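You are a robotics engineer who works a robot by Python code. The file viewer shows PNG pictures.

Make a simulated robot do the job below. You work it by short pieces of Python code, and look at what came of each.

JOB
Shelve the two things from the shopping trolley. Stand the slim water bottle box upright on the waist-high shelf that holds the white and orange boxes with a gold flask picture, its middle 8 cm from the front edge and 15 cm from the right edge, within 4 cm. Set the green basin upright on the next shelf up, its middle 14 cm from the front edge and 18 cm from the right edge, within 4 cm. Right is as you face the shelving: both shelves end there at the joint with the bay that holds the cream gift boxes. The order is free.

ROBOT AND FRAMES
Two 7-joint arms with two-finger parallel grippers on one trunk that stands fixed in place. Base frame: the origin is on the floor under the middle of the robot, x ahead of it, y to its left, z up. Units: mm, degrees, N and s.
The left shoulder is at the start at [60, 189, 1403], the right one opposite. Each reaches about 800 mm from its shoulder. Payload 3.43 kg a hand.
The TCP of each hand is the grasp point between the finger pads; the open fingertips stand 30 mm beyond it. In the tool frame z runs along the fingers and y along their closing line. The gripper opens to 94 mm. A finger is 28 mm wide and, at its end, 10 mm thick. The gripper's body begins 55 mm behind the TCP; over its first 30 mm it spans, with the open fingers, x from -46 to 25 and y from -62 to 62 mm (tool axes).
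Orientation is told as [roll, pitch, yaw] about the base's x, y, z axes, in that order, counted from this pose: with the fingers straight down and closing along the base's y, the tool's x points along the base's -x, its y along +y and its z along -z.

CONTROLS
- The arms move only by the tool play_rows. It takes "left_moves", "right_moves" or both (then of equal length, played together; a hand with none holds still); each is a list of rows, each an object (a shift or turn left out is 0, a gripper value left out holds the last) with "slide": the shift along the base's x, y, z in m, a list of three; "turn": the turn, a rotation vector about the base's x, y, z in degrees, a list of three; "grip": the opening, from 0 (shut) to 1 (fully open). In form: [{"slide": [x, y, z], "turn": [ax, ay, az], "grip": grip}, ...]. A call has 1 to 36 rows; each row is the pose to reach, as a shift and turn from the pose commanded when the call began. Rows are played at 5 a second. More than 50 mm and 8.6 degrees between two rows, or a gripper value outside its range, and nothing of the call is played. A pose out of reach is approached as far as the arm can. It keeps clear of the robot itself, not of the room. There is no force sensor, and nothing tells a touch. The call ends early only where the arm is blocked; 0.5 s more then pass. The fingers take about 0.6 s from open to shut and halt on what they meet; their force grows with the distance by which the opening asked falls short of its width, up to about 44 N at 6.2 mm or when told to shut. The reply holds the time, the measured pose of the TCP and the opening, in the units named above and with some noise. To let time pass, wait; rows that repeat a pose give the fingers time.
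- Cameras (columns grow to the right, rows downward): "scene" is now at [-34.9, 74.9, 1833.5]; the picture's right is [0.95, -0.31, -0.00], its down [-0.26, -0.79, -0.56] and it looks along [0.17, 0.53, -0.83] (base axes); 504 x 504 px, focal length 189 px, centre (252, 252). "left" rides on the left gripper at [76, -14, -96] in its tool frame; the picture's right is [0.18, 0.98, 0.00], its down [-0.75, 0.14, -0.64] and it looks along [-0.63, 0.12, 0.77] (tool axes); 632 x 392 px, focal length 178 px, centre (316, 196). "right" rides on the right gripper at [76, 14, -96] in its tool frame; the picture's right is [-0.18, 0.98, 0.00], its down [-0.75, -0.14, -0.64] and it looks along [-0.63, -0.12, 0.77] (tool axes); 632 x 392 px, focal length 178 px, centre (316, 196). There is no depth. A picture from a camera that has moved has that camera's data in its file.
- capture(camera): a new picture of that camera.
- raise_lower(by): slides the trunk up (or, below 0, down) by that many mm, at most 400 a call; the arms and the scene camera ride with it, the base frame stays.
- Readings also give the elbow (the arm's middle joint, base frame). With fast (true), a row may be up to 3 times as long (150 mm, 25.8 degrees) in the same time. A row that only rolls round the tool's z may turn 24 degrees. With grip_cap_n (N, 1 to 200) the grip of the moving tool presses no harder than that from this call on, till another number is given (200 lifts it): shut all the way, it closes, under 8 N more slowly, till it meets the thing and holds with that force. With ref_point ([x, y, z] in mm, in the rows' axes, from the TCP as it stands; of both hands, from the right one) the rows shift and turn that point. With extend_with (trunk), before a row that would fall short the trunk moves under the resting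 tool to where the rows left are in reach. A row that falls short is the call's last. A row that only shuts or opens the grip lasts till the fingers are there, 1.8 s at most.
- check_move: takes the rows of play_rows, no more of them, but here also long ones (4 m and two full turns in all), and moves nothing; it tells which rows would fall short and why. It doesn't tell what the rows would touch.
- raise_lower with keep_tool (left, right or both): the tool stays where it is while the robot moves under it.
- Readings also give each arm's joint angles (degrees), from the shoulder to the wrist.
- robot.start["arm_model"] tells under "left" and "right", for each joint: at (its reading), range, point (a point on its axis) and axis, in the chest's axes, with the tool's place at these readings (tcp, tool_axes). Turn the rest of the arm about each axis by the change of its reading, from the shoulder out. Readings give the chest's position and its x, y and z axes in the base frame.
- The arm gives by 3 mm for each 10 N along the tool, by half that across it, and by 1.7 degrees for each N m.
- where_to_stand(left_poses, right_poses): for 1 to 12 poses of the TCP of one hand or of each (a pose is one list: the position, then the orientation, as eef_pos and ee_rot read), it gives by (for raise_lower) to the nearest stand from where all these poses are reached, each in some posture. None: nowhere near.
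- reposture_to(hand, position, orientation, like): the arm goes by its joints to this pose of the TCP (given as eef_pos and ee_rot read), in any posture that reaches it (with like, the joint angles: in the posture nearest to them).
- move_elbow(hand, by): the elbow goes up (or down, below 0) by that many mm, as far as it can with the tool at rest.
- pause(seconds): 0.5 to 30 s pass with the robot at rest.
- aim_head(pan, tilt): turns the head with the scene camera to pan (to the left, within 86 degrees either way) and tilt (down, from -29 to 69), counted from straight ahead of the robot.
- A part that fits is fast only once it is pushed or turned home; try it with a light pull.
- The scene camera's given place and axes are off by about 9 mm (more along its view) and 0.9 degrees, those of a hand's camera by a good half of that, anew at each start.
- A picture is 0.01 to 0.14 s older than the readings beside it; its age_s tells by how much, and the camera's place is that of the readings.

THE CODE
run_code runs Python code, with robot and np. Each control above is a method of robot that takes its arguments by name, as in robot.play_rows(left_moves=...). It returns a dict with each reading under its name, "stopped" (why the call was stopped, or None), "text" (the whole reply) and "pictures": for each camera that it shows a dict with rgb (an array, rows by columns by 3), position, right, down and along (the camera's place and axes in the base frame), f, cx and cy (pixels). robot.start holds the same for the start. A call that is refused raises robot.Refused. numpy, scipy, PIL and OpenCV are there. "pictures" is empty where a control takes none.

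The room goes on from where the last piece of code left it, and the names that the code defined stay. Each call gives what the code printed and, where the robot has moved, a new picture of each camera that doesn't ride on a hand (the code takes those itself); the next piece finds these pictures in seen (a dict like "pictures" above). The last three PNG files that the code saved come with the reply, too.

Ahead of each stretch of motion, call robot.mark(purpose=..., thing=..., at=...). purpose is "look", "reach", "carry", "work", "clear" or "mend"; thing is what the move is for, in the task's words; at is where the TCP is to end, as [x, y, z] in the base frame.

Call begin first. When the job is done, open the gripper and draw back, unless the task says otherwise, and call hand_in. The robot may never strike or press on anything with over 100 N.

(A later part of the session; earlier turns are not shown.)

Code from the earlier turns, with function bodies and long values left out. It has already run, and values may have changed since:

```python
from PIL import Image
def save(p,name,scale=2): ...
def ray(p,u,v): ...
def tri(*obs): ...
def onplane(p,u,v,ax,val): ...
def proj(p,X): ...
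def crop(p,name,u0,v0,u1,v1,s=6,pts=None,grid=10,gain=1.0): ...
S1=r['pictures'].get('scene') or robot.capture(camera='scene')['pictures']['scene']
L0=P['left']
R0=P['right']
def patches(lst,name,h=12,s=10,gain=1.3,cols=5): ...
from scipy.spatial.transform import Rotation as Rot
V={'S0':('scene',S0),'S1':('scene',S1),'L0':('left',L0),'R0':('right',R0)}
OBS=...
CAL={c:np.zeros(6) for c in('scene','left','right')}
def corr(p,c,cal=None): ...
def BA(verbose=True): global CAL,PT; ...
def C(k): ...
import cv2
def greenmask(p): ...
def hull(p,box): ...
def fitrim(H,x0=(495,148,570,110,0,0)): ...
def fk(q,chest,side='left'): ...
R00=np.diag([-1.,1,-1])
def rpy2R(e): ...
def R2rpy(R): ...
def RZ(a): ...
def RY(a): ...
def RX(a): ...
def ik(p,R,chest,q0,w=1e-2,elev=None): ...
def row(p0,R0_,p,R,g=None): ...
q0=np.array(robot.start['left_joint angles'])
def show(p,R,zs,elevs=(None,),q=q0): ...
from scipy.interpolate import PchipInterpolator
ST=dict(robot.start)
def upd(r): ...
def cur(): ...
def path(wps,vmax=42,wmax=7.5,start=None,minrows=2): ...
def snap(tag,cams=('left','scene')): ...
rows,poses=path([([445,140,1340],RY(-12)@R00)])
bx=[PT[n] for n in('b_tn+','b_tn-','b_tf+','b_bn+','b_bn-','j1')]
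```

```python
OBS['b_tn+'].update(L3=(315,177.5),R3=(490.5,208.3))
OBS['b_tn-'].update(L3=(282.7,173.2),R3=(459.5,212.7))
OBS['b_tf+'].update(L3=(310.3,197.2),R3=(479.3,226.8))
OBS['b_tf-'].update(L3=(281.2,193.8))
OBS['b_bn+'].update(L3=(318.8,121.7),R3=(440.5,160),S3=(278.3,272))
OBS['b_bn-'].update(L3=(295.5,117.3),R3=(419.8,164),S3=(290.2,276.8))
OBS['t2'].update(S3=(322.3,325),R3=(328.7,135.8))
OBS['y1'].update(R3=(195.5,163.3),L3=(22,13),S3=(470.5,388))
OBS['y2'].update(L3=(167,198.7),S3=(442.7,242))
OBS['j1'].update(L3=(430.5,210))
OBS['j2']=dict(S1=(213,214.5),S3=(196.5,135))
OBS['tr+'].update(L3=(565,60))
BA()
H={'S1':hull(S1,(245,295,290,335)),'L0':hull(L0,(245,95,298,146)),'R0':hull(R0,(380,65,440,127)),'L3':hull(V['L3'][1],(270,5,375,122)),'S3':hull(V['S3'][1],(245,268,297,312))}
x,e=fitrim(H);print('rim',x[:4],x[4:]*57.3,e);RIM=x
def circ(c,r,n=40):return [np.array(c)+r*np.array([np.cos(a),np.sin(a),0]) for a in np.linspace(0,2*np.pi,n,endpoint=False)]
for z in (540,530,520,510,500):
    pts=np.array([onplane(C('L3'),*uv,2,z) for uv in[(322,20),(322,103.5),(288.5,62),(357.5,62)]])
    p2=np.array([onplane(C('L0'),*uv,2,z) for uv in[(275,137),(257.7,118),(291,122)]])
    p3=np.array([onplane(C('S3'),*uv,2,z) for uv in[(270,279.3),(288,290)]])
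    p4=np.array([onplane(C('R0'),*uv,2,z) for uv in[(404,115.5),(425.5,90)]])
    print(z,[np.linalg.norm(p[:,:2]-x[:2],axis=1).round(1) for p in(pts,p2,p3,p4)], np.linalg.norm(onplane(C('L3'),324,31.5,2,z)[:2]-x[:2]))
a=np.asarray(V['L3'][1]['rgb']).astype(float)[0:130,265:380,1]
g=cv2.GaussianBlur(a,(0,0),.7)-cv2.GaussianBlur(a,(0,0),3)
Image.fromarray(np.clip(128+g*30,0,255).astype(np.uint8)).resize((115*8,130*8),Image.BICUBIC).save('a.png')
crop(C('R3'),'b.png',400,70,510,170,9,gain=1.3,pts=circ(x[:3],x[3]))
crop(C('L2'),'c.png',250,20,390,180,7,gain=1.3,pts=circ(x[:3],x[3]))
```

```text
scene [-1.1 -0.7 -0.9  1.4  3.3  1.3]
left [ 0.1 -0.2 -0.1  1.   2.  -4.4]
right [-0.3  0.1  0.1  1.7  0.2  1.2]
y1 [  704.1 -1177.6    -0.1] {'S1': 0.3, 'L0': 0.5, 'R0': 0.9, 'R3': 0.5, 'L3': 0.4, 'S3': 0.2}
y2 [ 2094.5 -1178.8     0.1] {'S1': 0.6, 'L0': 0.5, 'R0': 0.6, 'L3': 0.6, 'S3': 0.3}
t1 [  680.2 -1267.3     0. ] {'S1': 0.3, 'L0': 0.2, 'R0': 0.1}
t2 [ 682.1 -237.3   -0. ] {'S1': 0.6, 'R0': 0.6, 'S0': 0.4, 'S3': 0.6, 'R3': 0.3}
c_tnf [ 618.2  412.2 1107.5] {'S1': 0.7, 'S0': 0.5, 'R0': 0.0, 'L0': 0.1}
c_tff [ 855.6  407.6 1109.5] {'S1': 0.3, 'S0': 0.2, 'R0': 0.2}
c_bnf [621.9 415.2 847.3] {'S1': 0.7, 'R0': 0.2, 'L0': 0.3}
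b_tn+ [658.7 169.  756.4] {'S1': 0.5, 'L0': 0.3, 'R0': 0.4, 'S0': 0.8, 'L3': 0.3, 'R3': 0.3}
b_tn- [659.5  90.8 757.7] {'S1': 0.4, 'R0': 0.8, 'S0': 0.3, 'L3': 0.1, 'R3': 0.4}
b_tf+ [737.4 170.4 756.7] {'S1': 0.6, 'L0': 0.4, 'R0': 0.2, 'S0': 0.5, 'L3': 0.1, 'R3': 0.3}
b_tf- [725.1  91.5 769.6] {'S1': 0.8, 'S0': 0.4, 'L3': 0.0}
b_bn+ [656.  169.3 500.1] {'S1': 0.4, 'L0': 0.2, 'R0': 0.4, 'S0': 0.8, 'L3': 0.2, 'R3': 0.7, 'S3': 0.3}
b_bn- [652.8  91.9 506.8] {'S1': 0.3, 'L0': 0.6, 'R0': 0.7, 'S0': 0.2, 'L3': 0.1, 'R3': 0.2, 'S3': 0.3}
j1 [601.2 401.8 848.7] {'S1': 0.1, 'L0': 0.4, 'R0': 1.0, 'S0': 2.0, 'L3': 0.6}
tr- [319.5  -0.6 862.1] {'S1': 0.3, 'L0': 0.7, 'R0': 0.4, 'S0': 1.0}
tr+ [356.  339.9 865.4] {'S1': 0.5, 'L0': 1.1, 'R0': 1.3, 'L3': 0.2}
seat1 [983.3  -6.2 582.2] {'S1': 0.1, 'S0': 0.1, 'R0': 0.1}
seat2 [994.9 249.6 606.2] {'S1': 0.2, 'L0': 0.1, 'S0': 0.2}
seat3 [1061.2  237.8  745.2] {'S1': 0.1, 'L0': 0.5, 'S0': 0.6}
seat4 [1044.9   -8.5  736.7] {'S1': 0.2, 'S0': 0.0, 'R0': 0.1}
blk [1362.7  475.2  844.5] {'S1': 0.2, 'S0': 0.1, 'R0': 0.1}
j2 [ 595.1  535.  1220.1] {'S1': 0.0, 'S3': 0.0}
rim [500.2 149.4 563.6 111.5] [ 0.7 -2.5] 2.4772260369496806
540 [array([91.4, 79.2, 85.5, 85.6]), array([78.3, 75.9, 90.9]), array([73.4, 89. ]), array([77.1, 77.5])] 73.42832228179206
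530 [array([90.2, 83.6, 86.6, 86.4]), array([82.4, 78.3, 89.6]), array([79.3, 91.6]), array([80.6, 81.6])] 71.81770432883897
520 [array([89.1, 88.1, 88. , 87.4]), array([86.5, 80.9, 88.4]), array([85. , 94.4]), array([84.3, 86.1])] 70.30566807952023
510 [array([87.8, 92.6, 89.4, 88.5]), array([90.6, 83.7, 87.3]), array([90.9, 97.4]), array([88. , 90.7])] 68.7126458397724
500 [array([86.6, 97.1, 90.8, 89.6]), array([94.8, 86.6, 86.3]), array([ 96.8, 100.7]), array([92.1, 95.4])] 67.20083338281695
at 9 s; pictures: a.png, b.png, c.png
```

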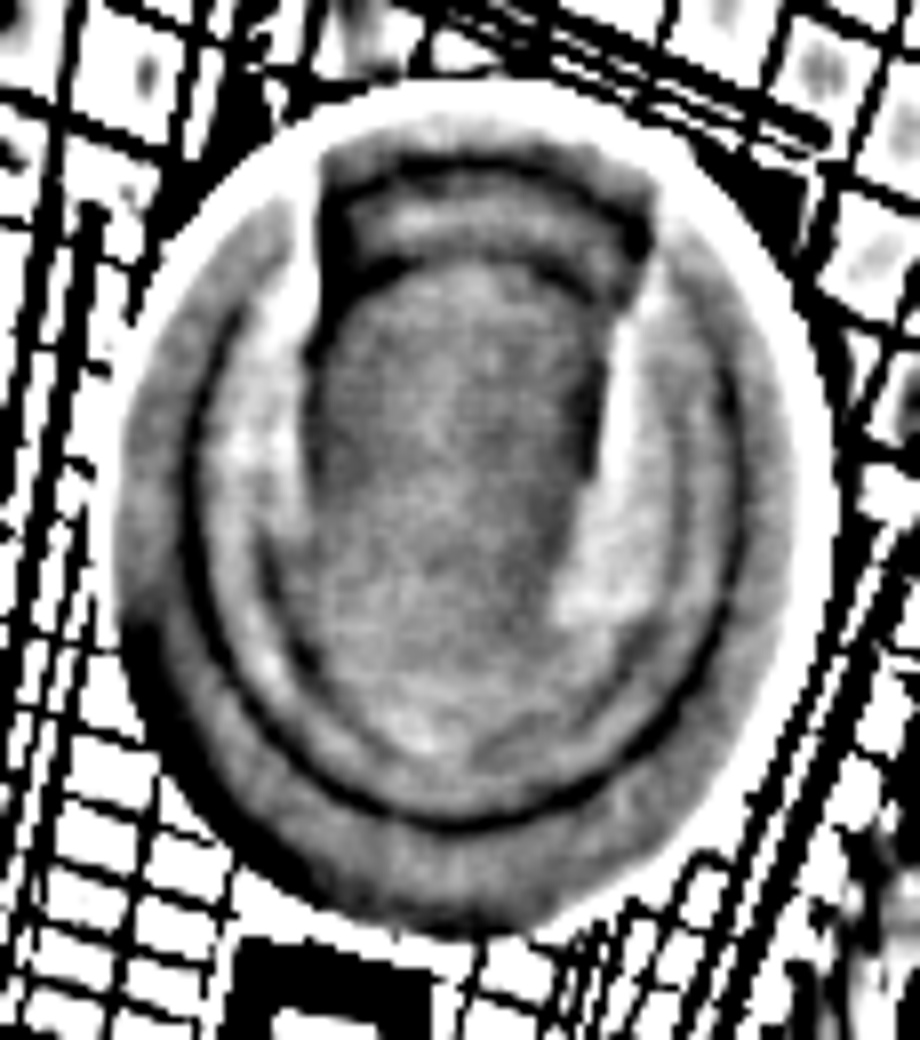

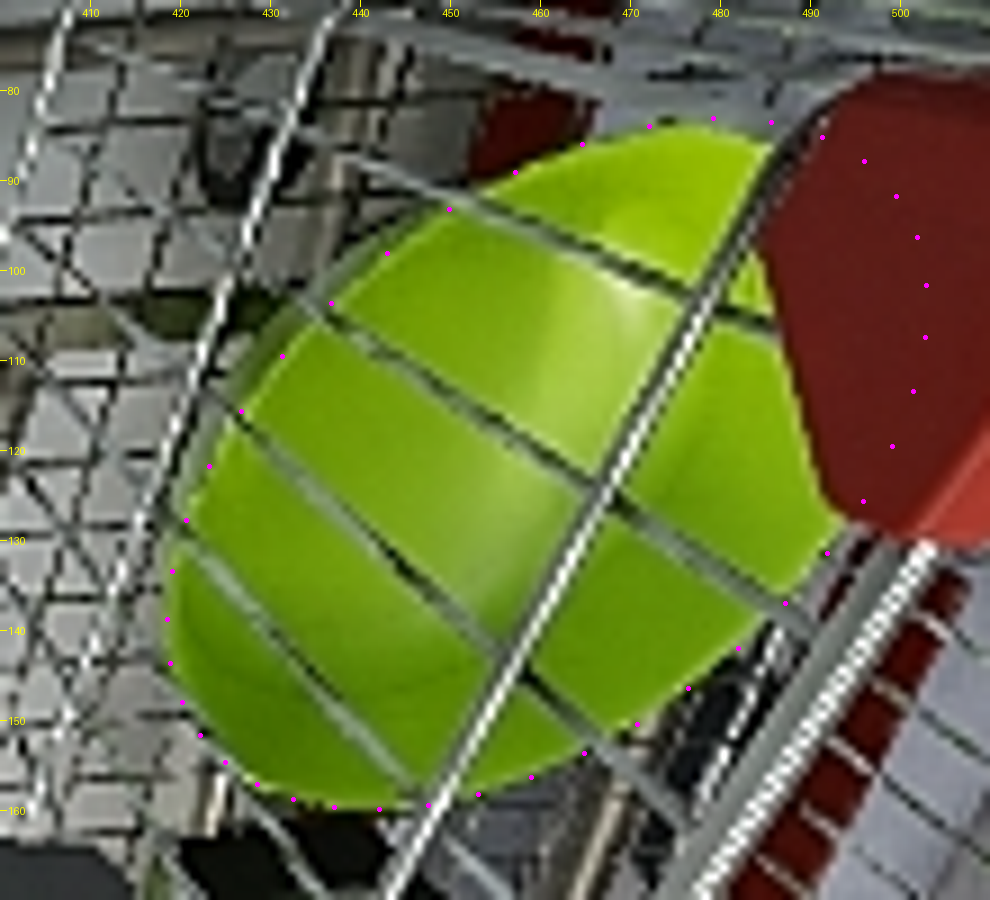

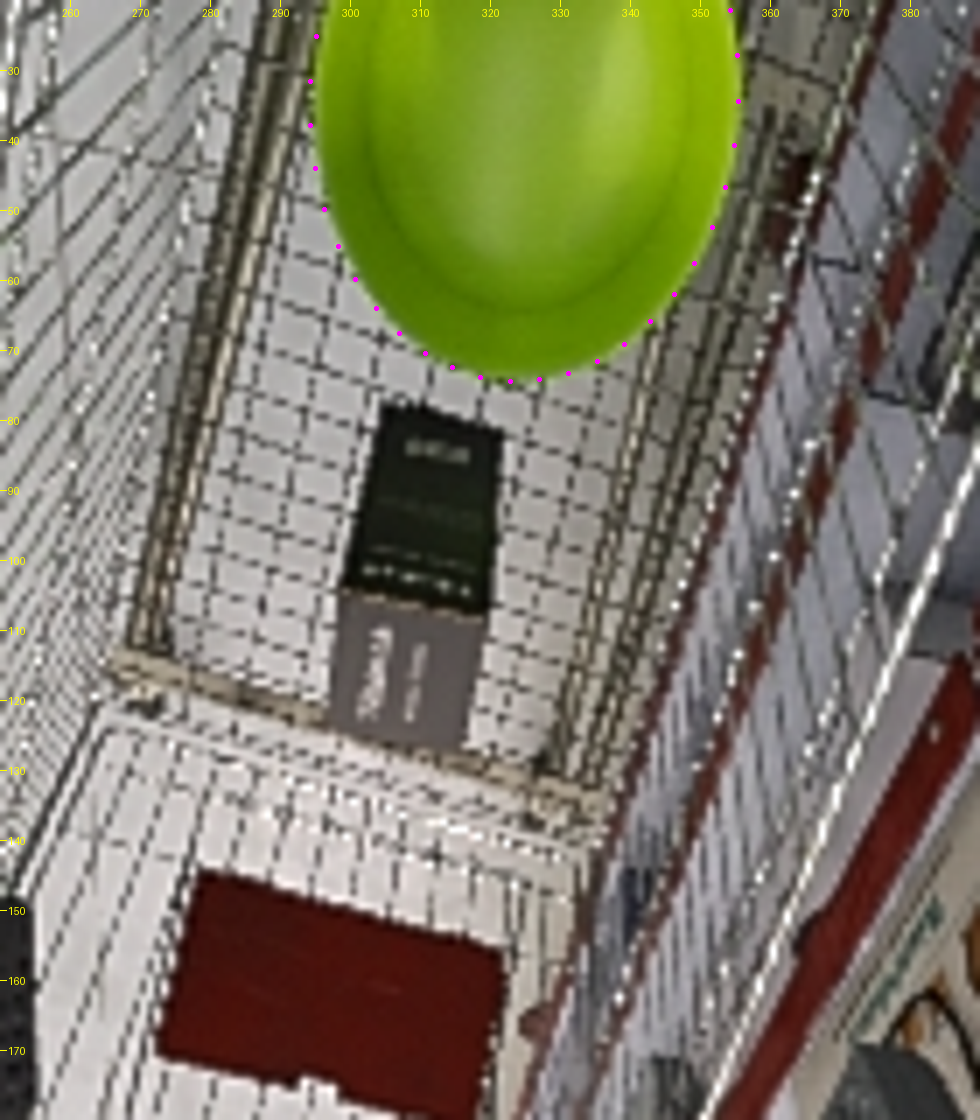

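```python
RB=RZ(0.5)@RY(-35)@R00
GB=np.array([696,130.3,728.])
pre=GB-85*RB[:,2]
rows,poses=path([(pre,RB,1.0)])
t=robot.check_move(left_moves=rows+[row(*cur(),GB,RB)])['text'];print(len(rows),t)
if t.startswith('every'):
    robot.mark(purpose='reach',thing='slim water bottle box',at=GB.tolist())
    upd(robot.play_rows(left_moves=rows))
    snap('4')
    bx=[PT[n] for n in('b_tn+','b_tn-','b_tf+','b_bn+','b_bn-','j1')]+[[737,91.5,757]]
    crop(C('L4'),'a.png',200,0,440,260,4,gain=1.5,pts=bx)
    save(V['L4'][1],'b.png')
```

```text
9 every row is in reach
stopped: None | {'time_s': 11.6, 'left_eef_pos': [646.8, 130.0, 797.0], 'left_ee_rot': [0.1, -34.9, 0.0], 'left_finger_gap': 93.9, 'left_joint angles': [-7.2, 44.6, 34.2, 62.1, -45.3, 6.2, 51.1], 'left_elbow': [331.6, 152.8, 1154.9], 'chest position': [1.8, 0.3, 1043.8]}
at 12 s; pictures: scene, a.png, b.png
```

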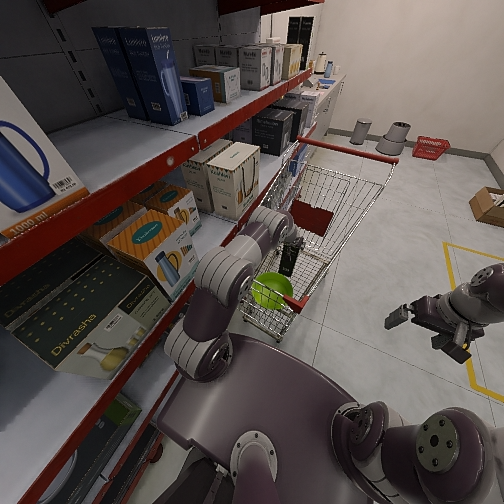

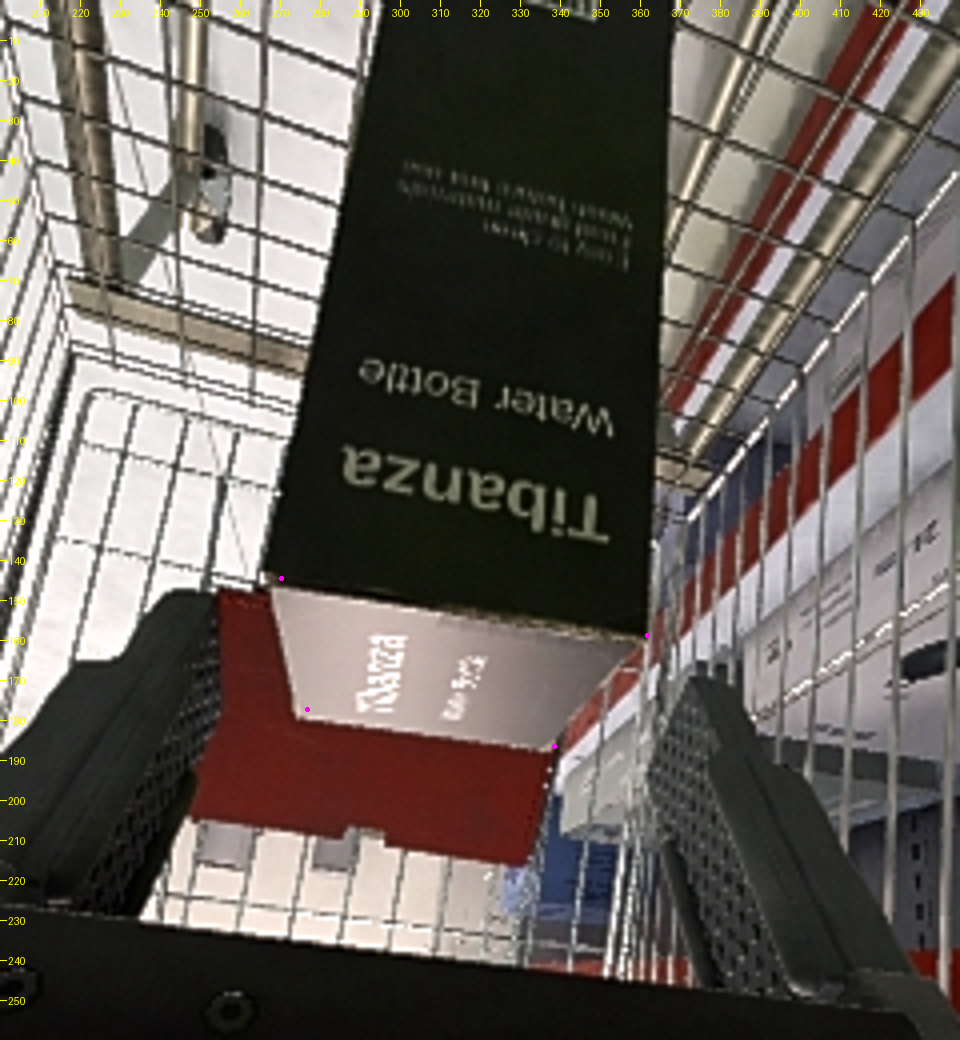

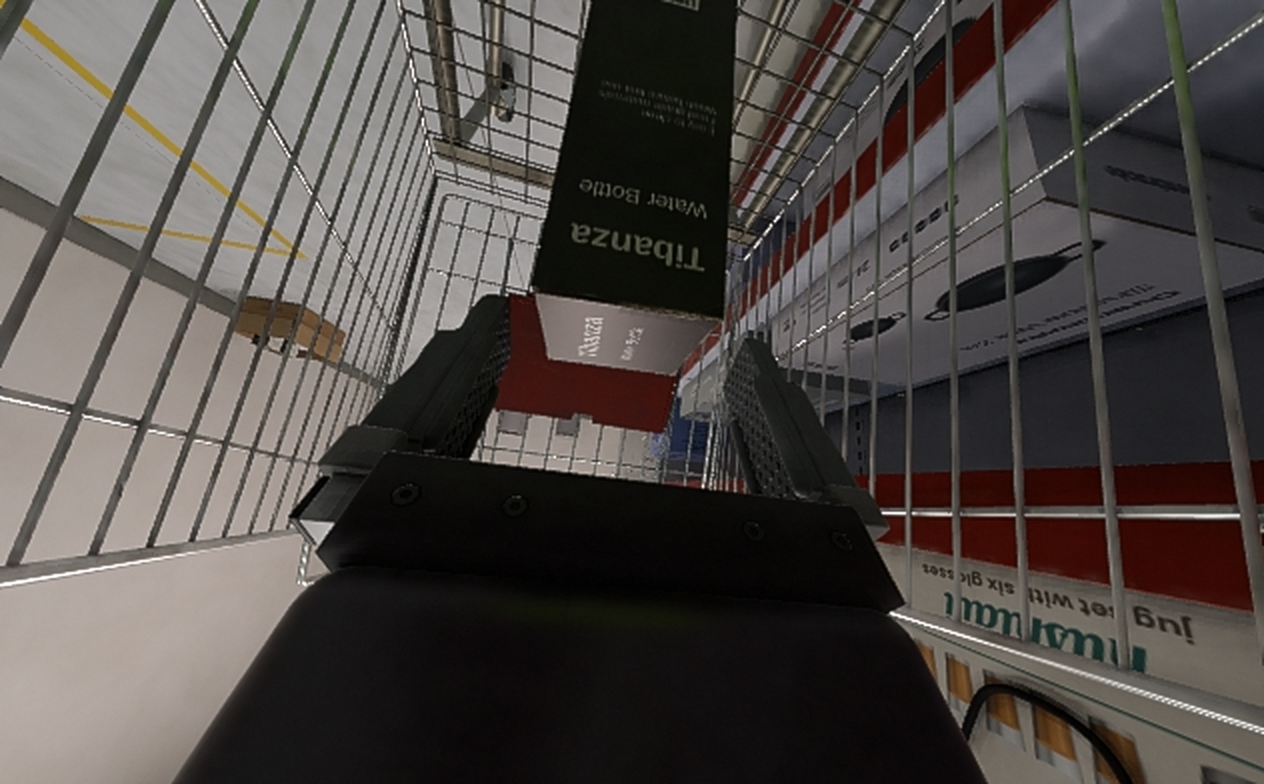

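```python
OBS['b_tn+'].update(L4=(361.8,159.7))
OBS['b_tn-'].update(L4=(266,144.3))
OBS['b_tf+'].update(L4=(338.3,187.7))
OBS['b_tf-'].update(L4=(274,179.2))
OBS['y2'].update(L4=(153,128))
OBS['seat3'].update(L4=(331.5,216.3))
OBS['seat4'].update(L4=(247.3,204))
BA(False);print(CAL)
for n in('b_tn+','b_tn-','b_tf+','b_tf-','b_bn+','b_bn-','j1','j2'):print(n,PT[n])
p,R=cur();l4=C('L4')
tips=[p+R@np.array([x,y,30]) for x in(-7,0,7) for y in(-47,47)]
crop(l4,'a.png',220,130,400,230,6,gain=2,pts=tips+[PT[n] for n in('b_tn+','b_tn-','b_tf+','b_tf-')])
V['S4']=('scene',V['S4'][1])
crop(C('S4'),'b.png',80,100,270,300,6,gain=1.4,pts=[PT['j1'],PT['j2'],[451,482,846],[421,678,1214]])
```

```text
{'scene': array([-1.2, -0.6, -0.8,  1.2,  3.6,  3.7]), 'left': array([ 0.1, -0.3, -0.1,  0.8,  0.7, -2.7]), 'right': array([-0.3, -0. ,  0.1,  2.6, -0.4,  1.3])}
b_tn+ [657.8 167.5 756.9]
b_tn- [656.6  88.1 758.8]
b_tf+ [735.9 168.6 757.3]
b_tf- [732.7  88.8 760.3]
b_bn+ [655.4 167.6 500.5]
b_bn- [652.2  90.5 506.9]
j1 [601.6 399.9 847.5]
j2 [ 597.2  533.6 1217.6]
at 12 s; pictures: a.png, b.png
```

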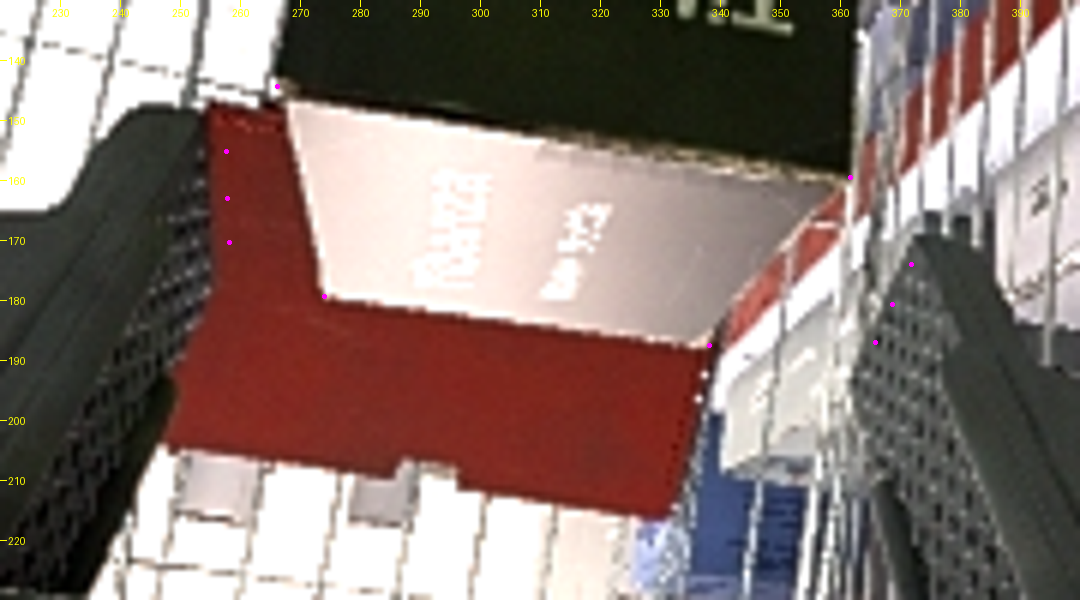

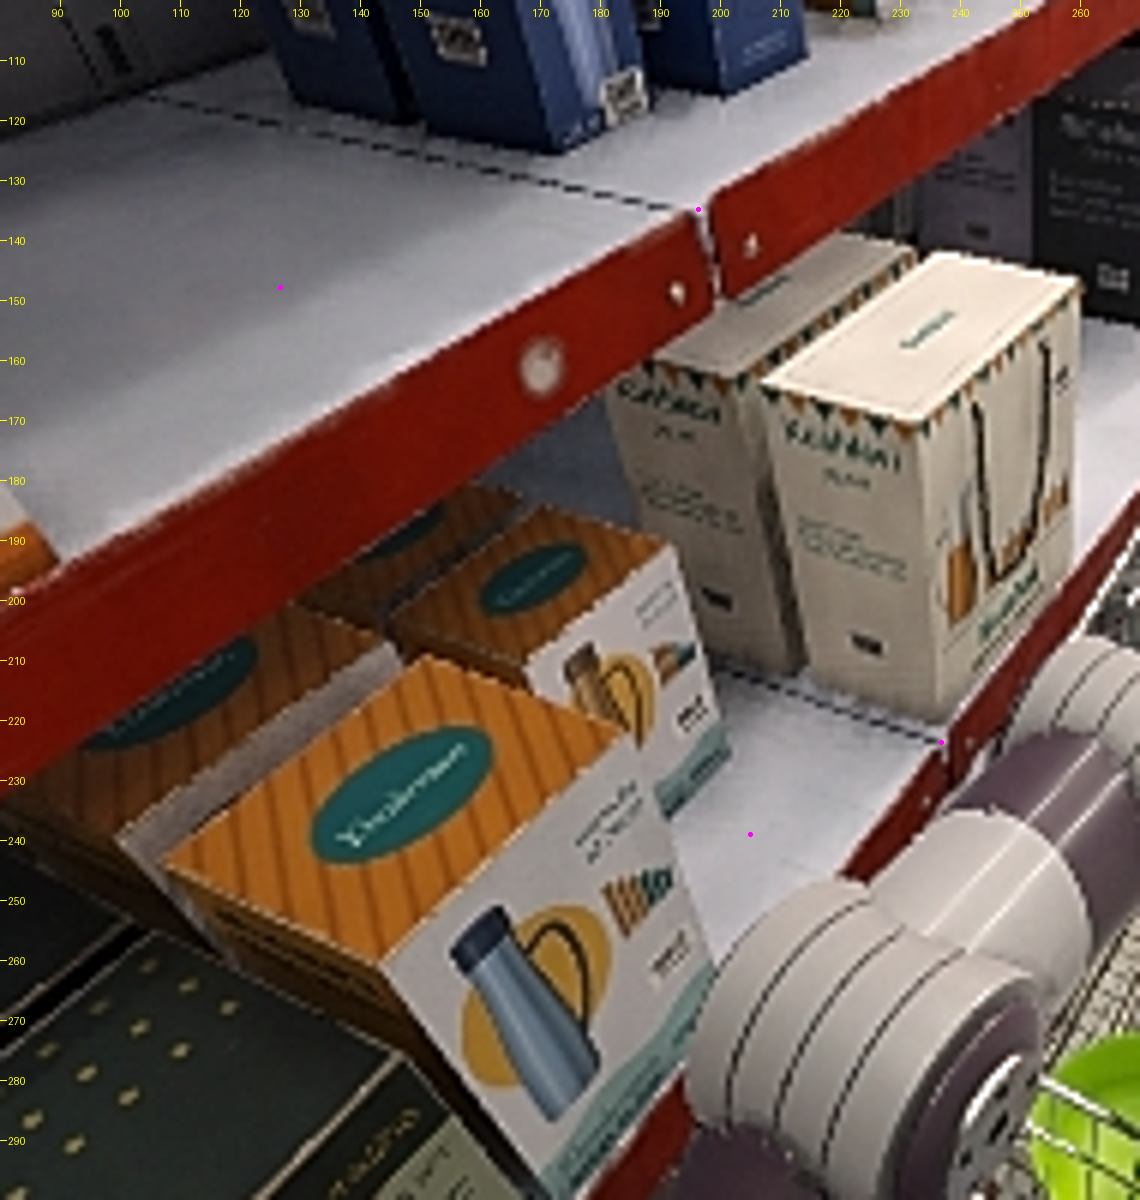

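```python
GB=np.array([694,129.2,729.]);RB=RZ(0.6)@RY(-35)@R00
rows,_=path([(GB,RB,1.0)],vmax=30)
rows.append(dict(rows[-1],grip=0.0))
robot.mark(purpose='reach',thing='slim water bottle box',at=GB.tolist())
upd(robot.play_rows(left_moves=rows,grip_cap_n=32))
snap('5')
save(V['L5'][1],'a.png')
def sim(poses,chz,q):
    c=np.array([1.5,.3,chz]);out=[]
    for p,R in poses:
        q,e=ik(p,R,c,q,w=.03);out.append((q,e))
    return out
RP=RZ(90)@RY(-35)@R00
for up in (0,100,200,260):
    st=(GB+[0,0,up],RB)
    wps=[([640,135,max(1000,GB[2]+up+60)],RZ(8)@RB),([500,230,1165],RZ(65)@RB),([452,390,1155],RP),([451,470,1100],RP),([451,481,1076],RP)]
    rows,poses=path(wps,start=st);o=sim(poses,1044+up,np.array(ST['left_joint angles']))
    print(up,len(rows),'maxerr',max(e for q,e in o).round(1),'J6max',max(q[5] for q,e in o).round(1),o[-1][0])
```

```text
stopped: None | {'time_s': 13.4, 'left_eef_pos': [694.4, 128.8, 729.4], 'left_ee_rot': [0.0, -34.9, 0.9], 'left_finger_gap': 87.2, 'left_joint angles': [-6.9, 72.1, 11.5, 54.4, -31.6, 8.6, 37.8], 'left_elbow': [368.4, 151.8, 1077.9], 'chest position': [1.2, -0.7, 1044.0]}
0 24 maxerr 46.1 J6max 55.0 [ 24.4  30.1 -12.3  96.6 -39.1  55.   85.2]
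100 22 maxerr 13.8 J6max 55.0 [ 24.1  37.   -9.  103.1 -48.4  44.4 100.2]
200 19 maxerr 0.1 J6max 55.0 [ 24.1  19.3  51.7  64.8 -52.4  41.4 105.6]
260 19 maxerr 0.1 J6max 52.3 [ 24.1  22.4  66.   49.4 -54.3  40.2 108.1]
at 13 s; pictures: scene, a.png
```

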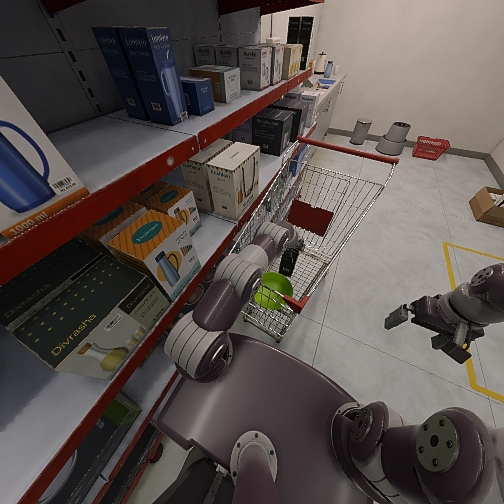

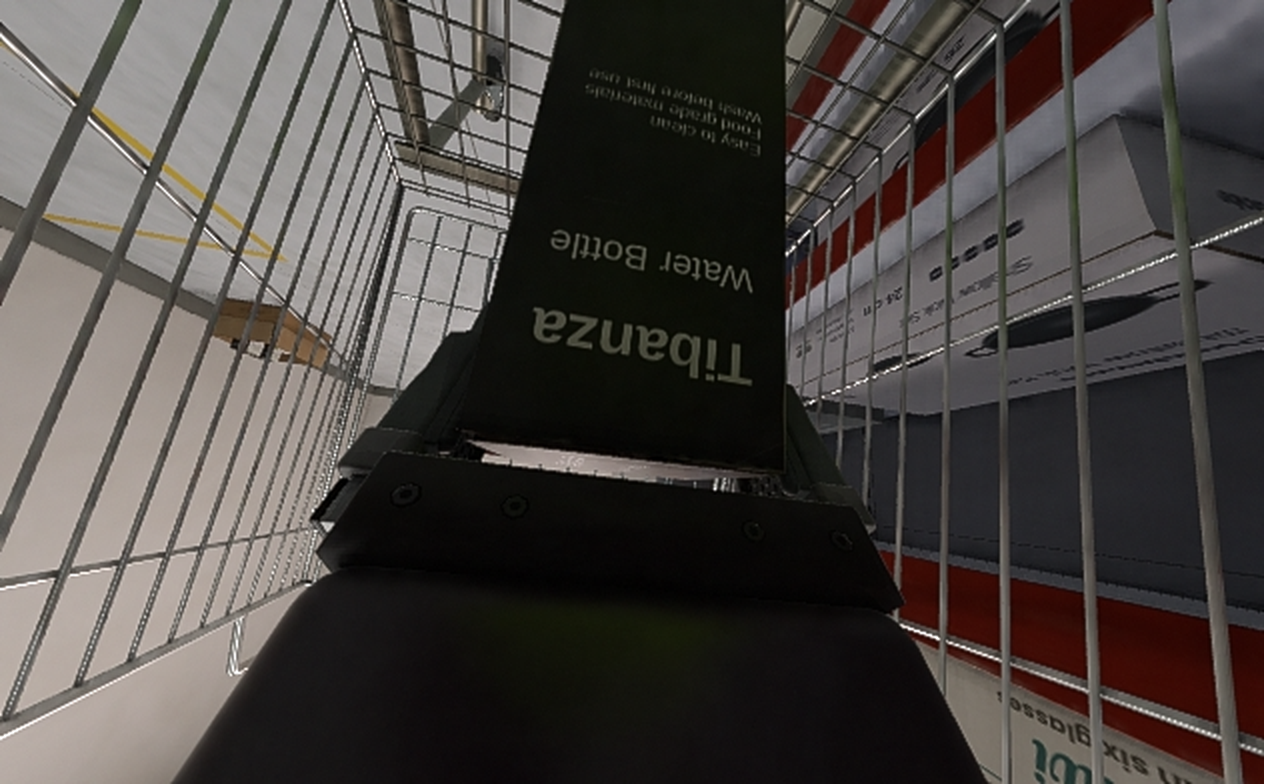

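```python
r=robot.capture(camera='left');print(r['text'])
V['L5b']=('left',r['pictures']['left'])
crop(C('L5b'),'a.png',150,130,470,280,4,gain=2.5,pts=[PT[n] for n in('b_tn+','b_tn-','b_tf+','b_tf-')])
crop(C('L5'),'b.png',150,130,470,280,4,gain=2.5,pts=[PT[n] for n in('b_tn+','b_tn-','b_tf+','b_tf-')])
crop(C('L4'),'c.png',150,130,470,280,4,gain=2.5)
```

```text
taken
at 13 s; pictures: a.png, b.png, c.png
```

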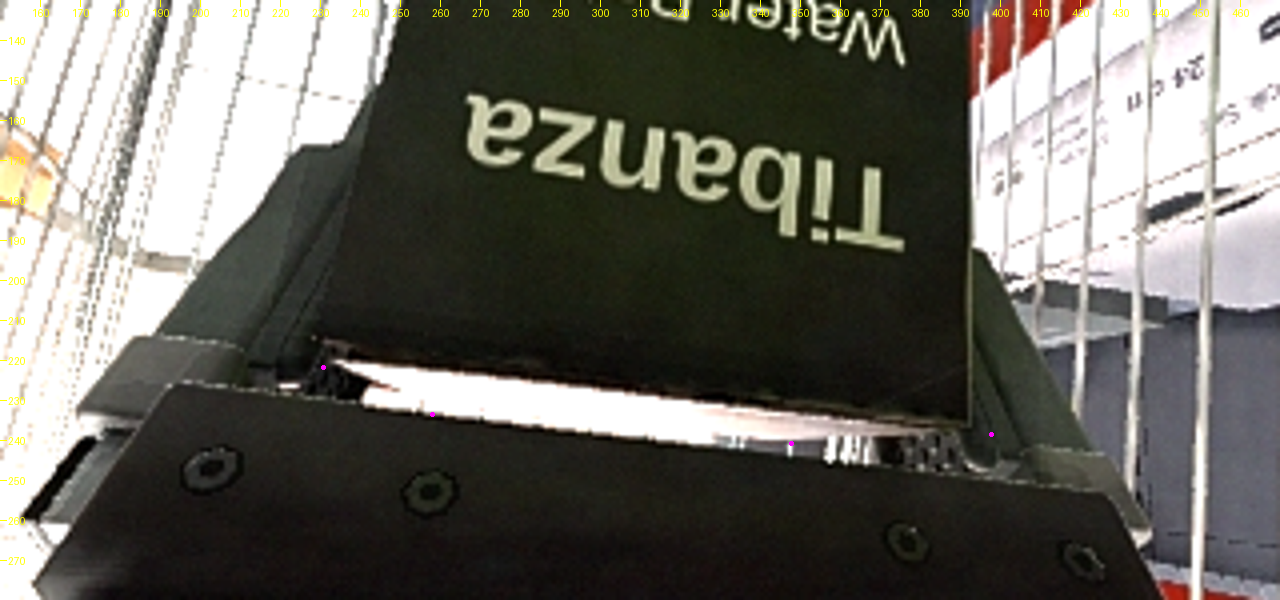

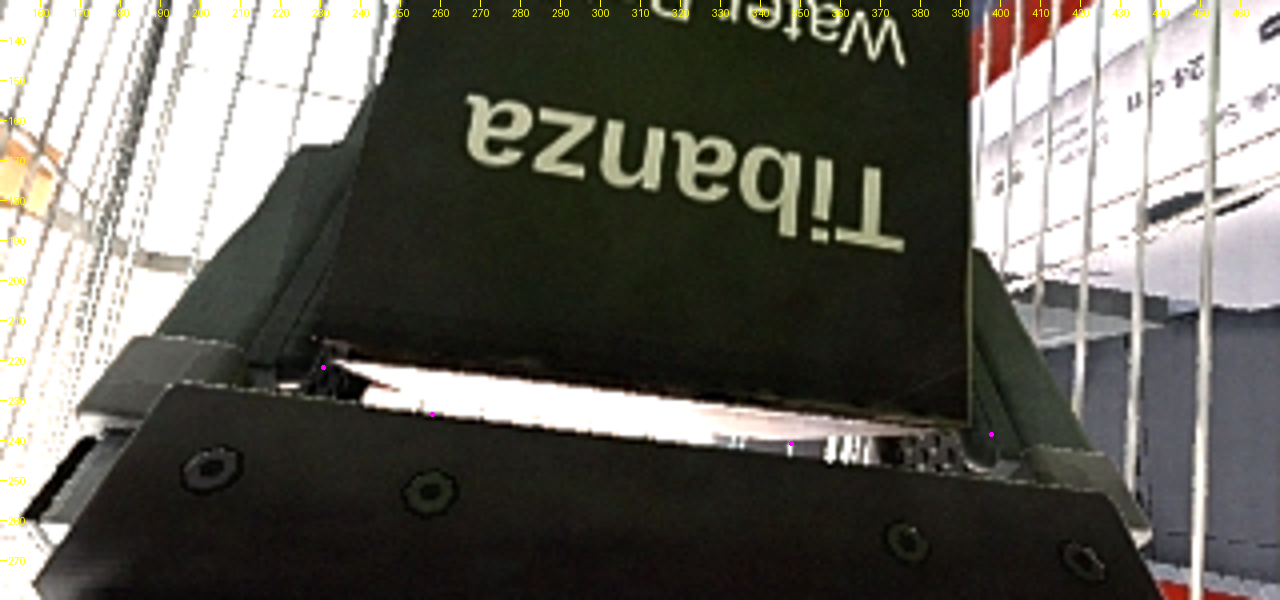

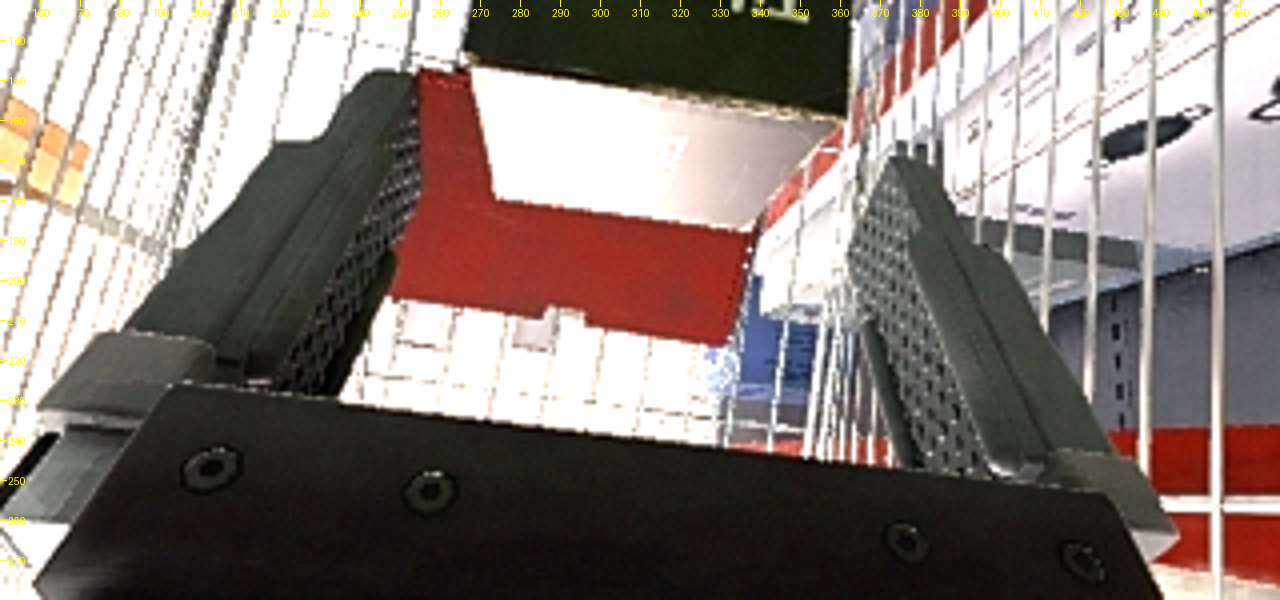

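```python
upd(robot.pause(seconds=0.8))
snap('5',('left',))
crop(C('L5'),'a.png',150,130,470,280,4,gain=2.5,pts=[PT[n] for n in('b_tn+','b_tn-','b_tf+','b_tf-')])
```

```text
stopped: None | {'time_s': 14.2, 'left_eef_pos': [694.5, 128.7, 729.4], 'left_ee_rot': [0.0, -34.9, 1.0], 'left_finger_gap': 87.1, 'left_joint angles': [-6.9, 72.1, 11.3, 54.5, -31.4, 8.6, 37.6], 'left_elbow': [369.9, 150.7, 1077.3], 'chest position': [1.2, -0.7, 1044.0]}
at 14 s; pictures: scene, a.png
```

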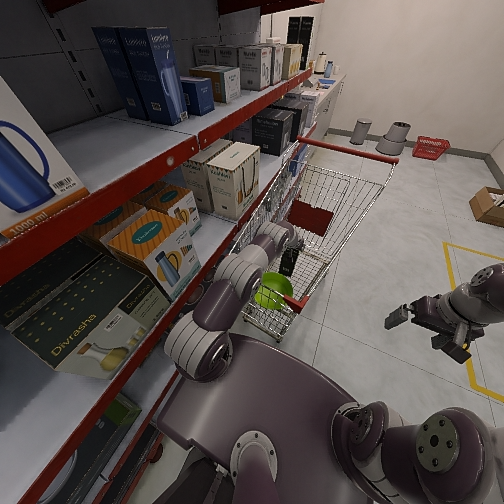

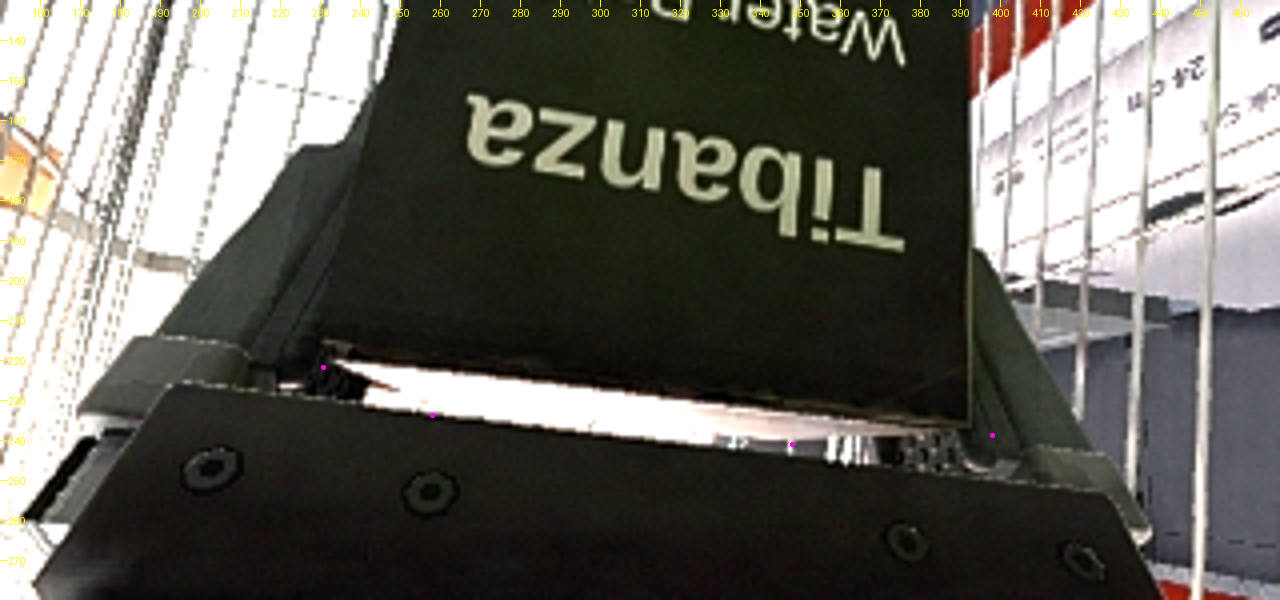

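```python
def totool(q,p,R):
    t=dict(q);t['position']=R.T@(q['position']-p)
    for k in('right','down','along'):t[k]=R.T@q[k]
    return t
p,R=cur();t5=totool(C('L5'),p,R);print(t5['position'])
for x in (10,14,18):
    print(x,'box',onplane(t5,229,216,0,x),onplane(t5,392,236,0,x),'open pads',[onplane(t5,*uv,0,x) for uv in[(253,150),(217,225),(373,169),(397,246)]])
crop(C('L5'),'a.png',190,140,290,240,10,gain=4)
crop(C('L5'),'b.png',350,160,450,260,10,gain=4)
crop(C('S5'),'c.png',250,205,320,290,12,gain=1.5,pts=[PT[n] for n in('b_tn+','b_tn-','b_tf+','b_tf-','b_bn+','b_bn-')])
```

```text
[ 78.8 -13.9 -98. ]
10 box [ 10.  -44.1 -38.8] [ 10.   39.6 -38.5] open pads [array([ 10. , -51.5,  29.9]), array([ 10. , -47.1, -44.9]), array([10. , 46.7, 31.7]), array([ 10. ,  40.2, -44.7])]
14 box [ 14.  -42.3 -42.2] [ 14.   36.5 -42. ] open pads [array([ 14. , -49.3,  22.5]), array([ 14. , -45.1, -48. ]), array([14. , 43.2, 24.2]), array([ 14. ,  37.1, -47.8])]
18 box [ 18.  -40.6 -45.7] [ 18.   33.4 -45.5] open pads [array([ 18. , -47.1,  15. ]), array([ 18. , -43.2, -51.1]), array([18. , 39.6, 16.6]), array([ 18. ,  33.9, -50.9])]
at 14 s; pictures: a.png, b.png, c.png
```

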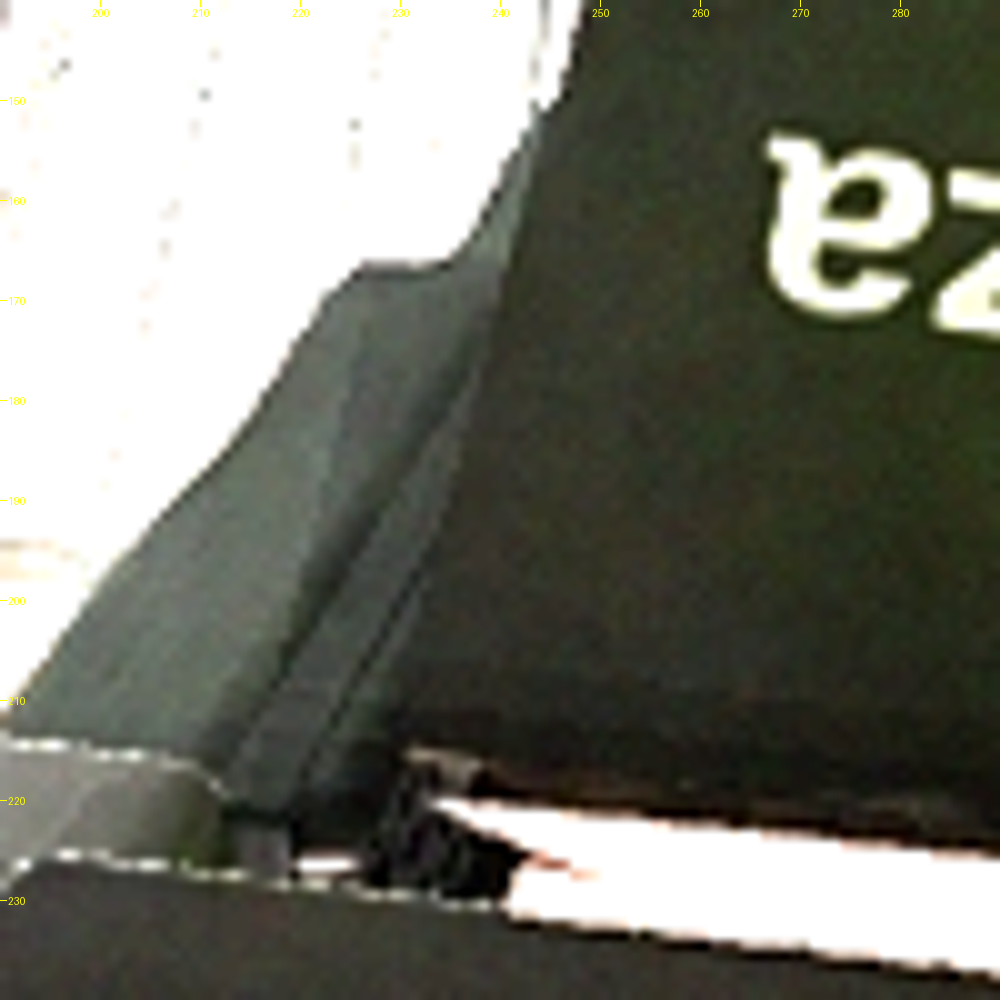

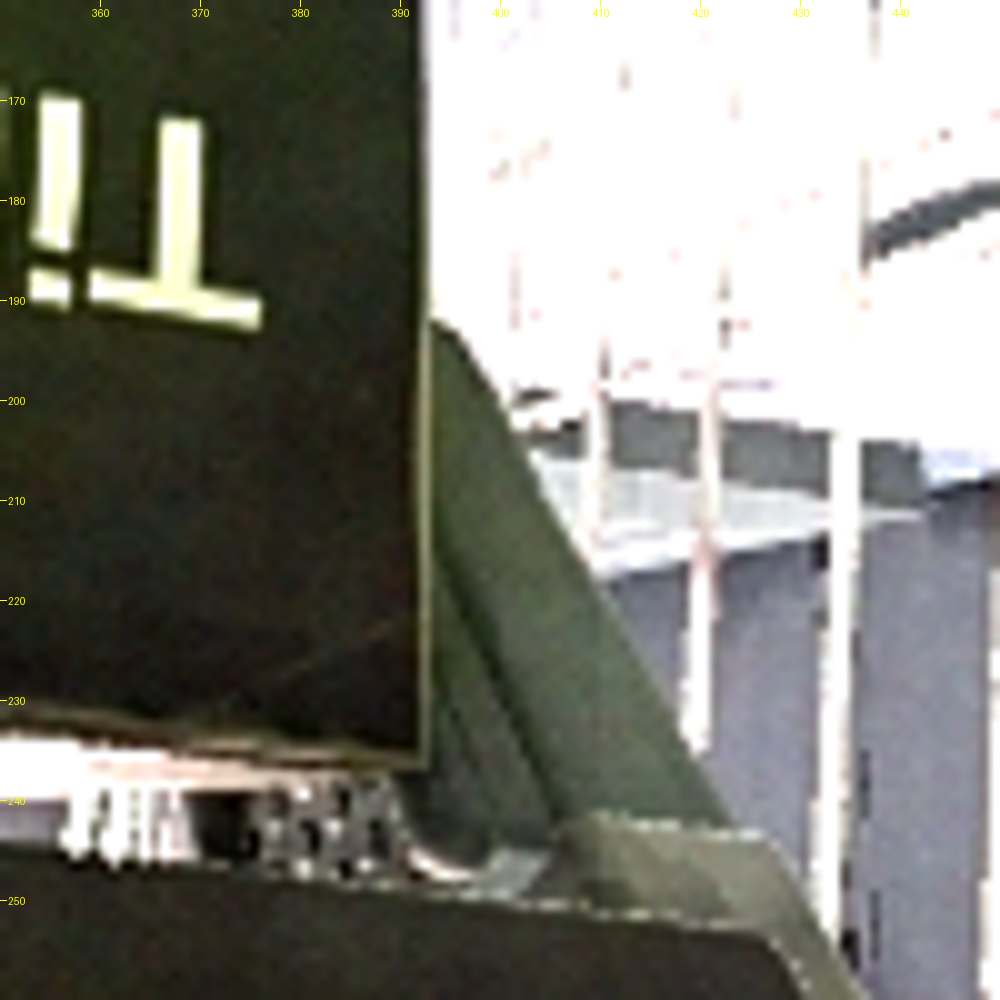

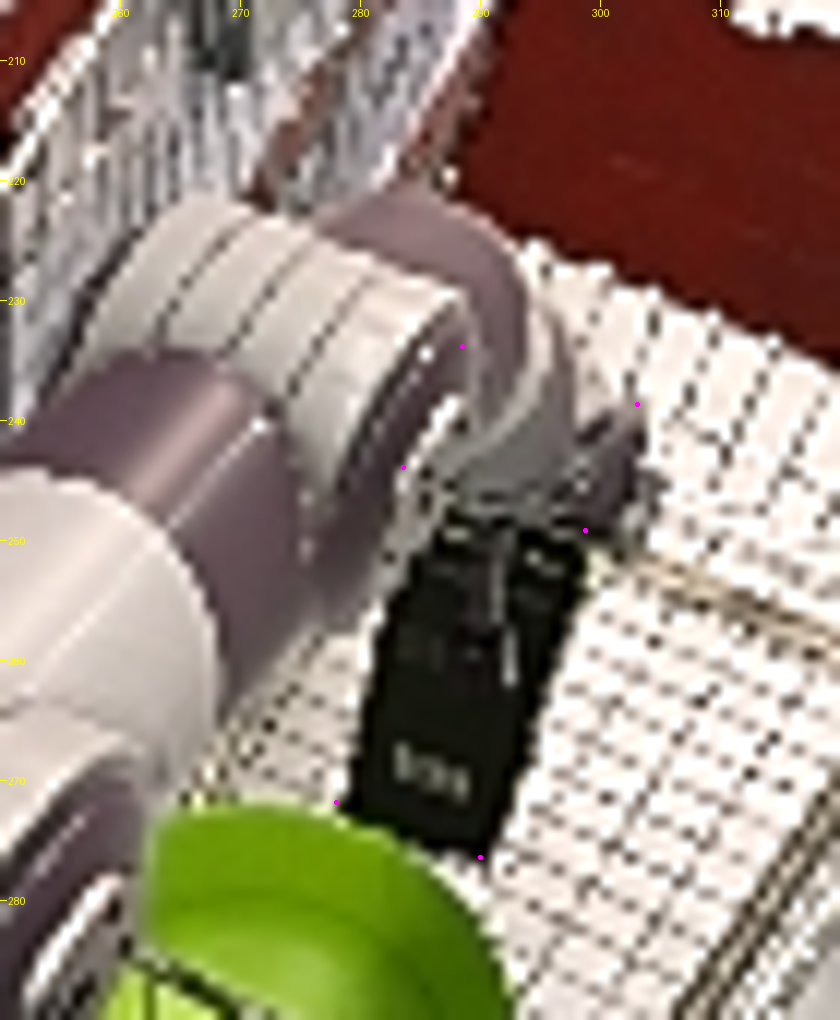

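```python
Tp=totool(C('L5'),*cur())
def tcrop(key,name,box,s,gain,pts):
    q=dict(Tp);q['rgb']=V[key][1]['rgb'];crop(q,name,*box,s,gain=gain,pts=pts)
pts=[[x,y,z] for x in(-14,14) for y in(-47,47) for z in range(-50,31,10)]
tcrop('L4','a.png',(180,135,280,240),10,3,pts)
tcrop('L4','b.png',(345,155,445,260),10,3,pts)
crop(V['S3'][1],'c.png',375,270,490,370,9,gain=1.8)
```

```text
at 14 s; pictures: a.png, b.png, c.png
```

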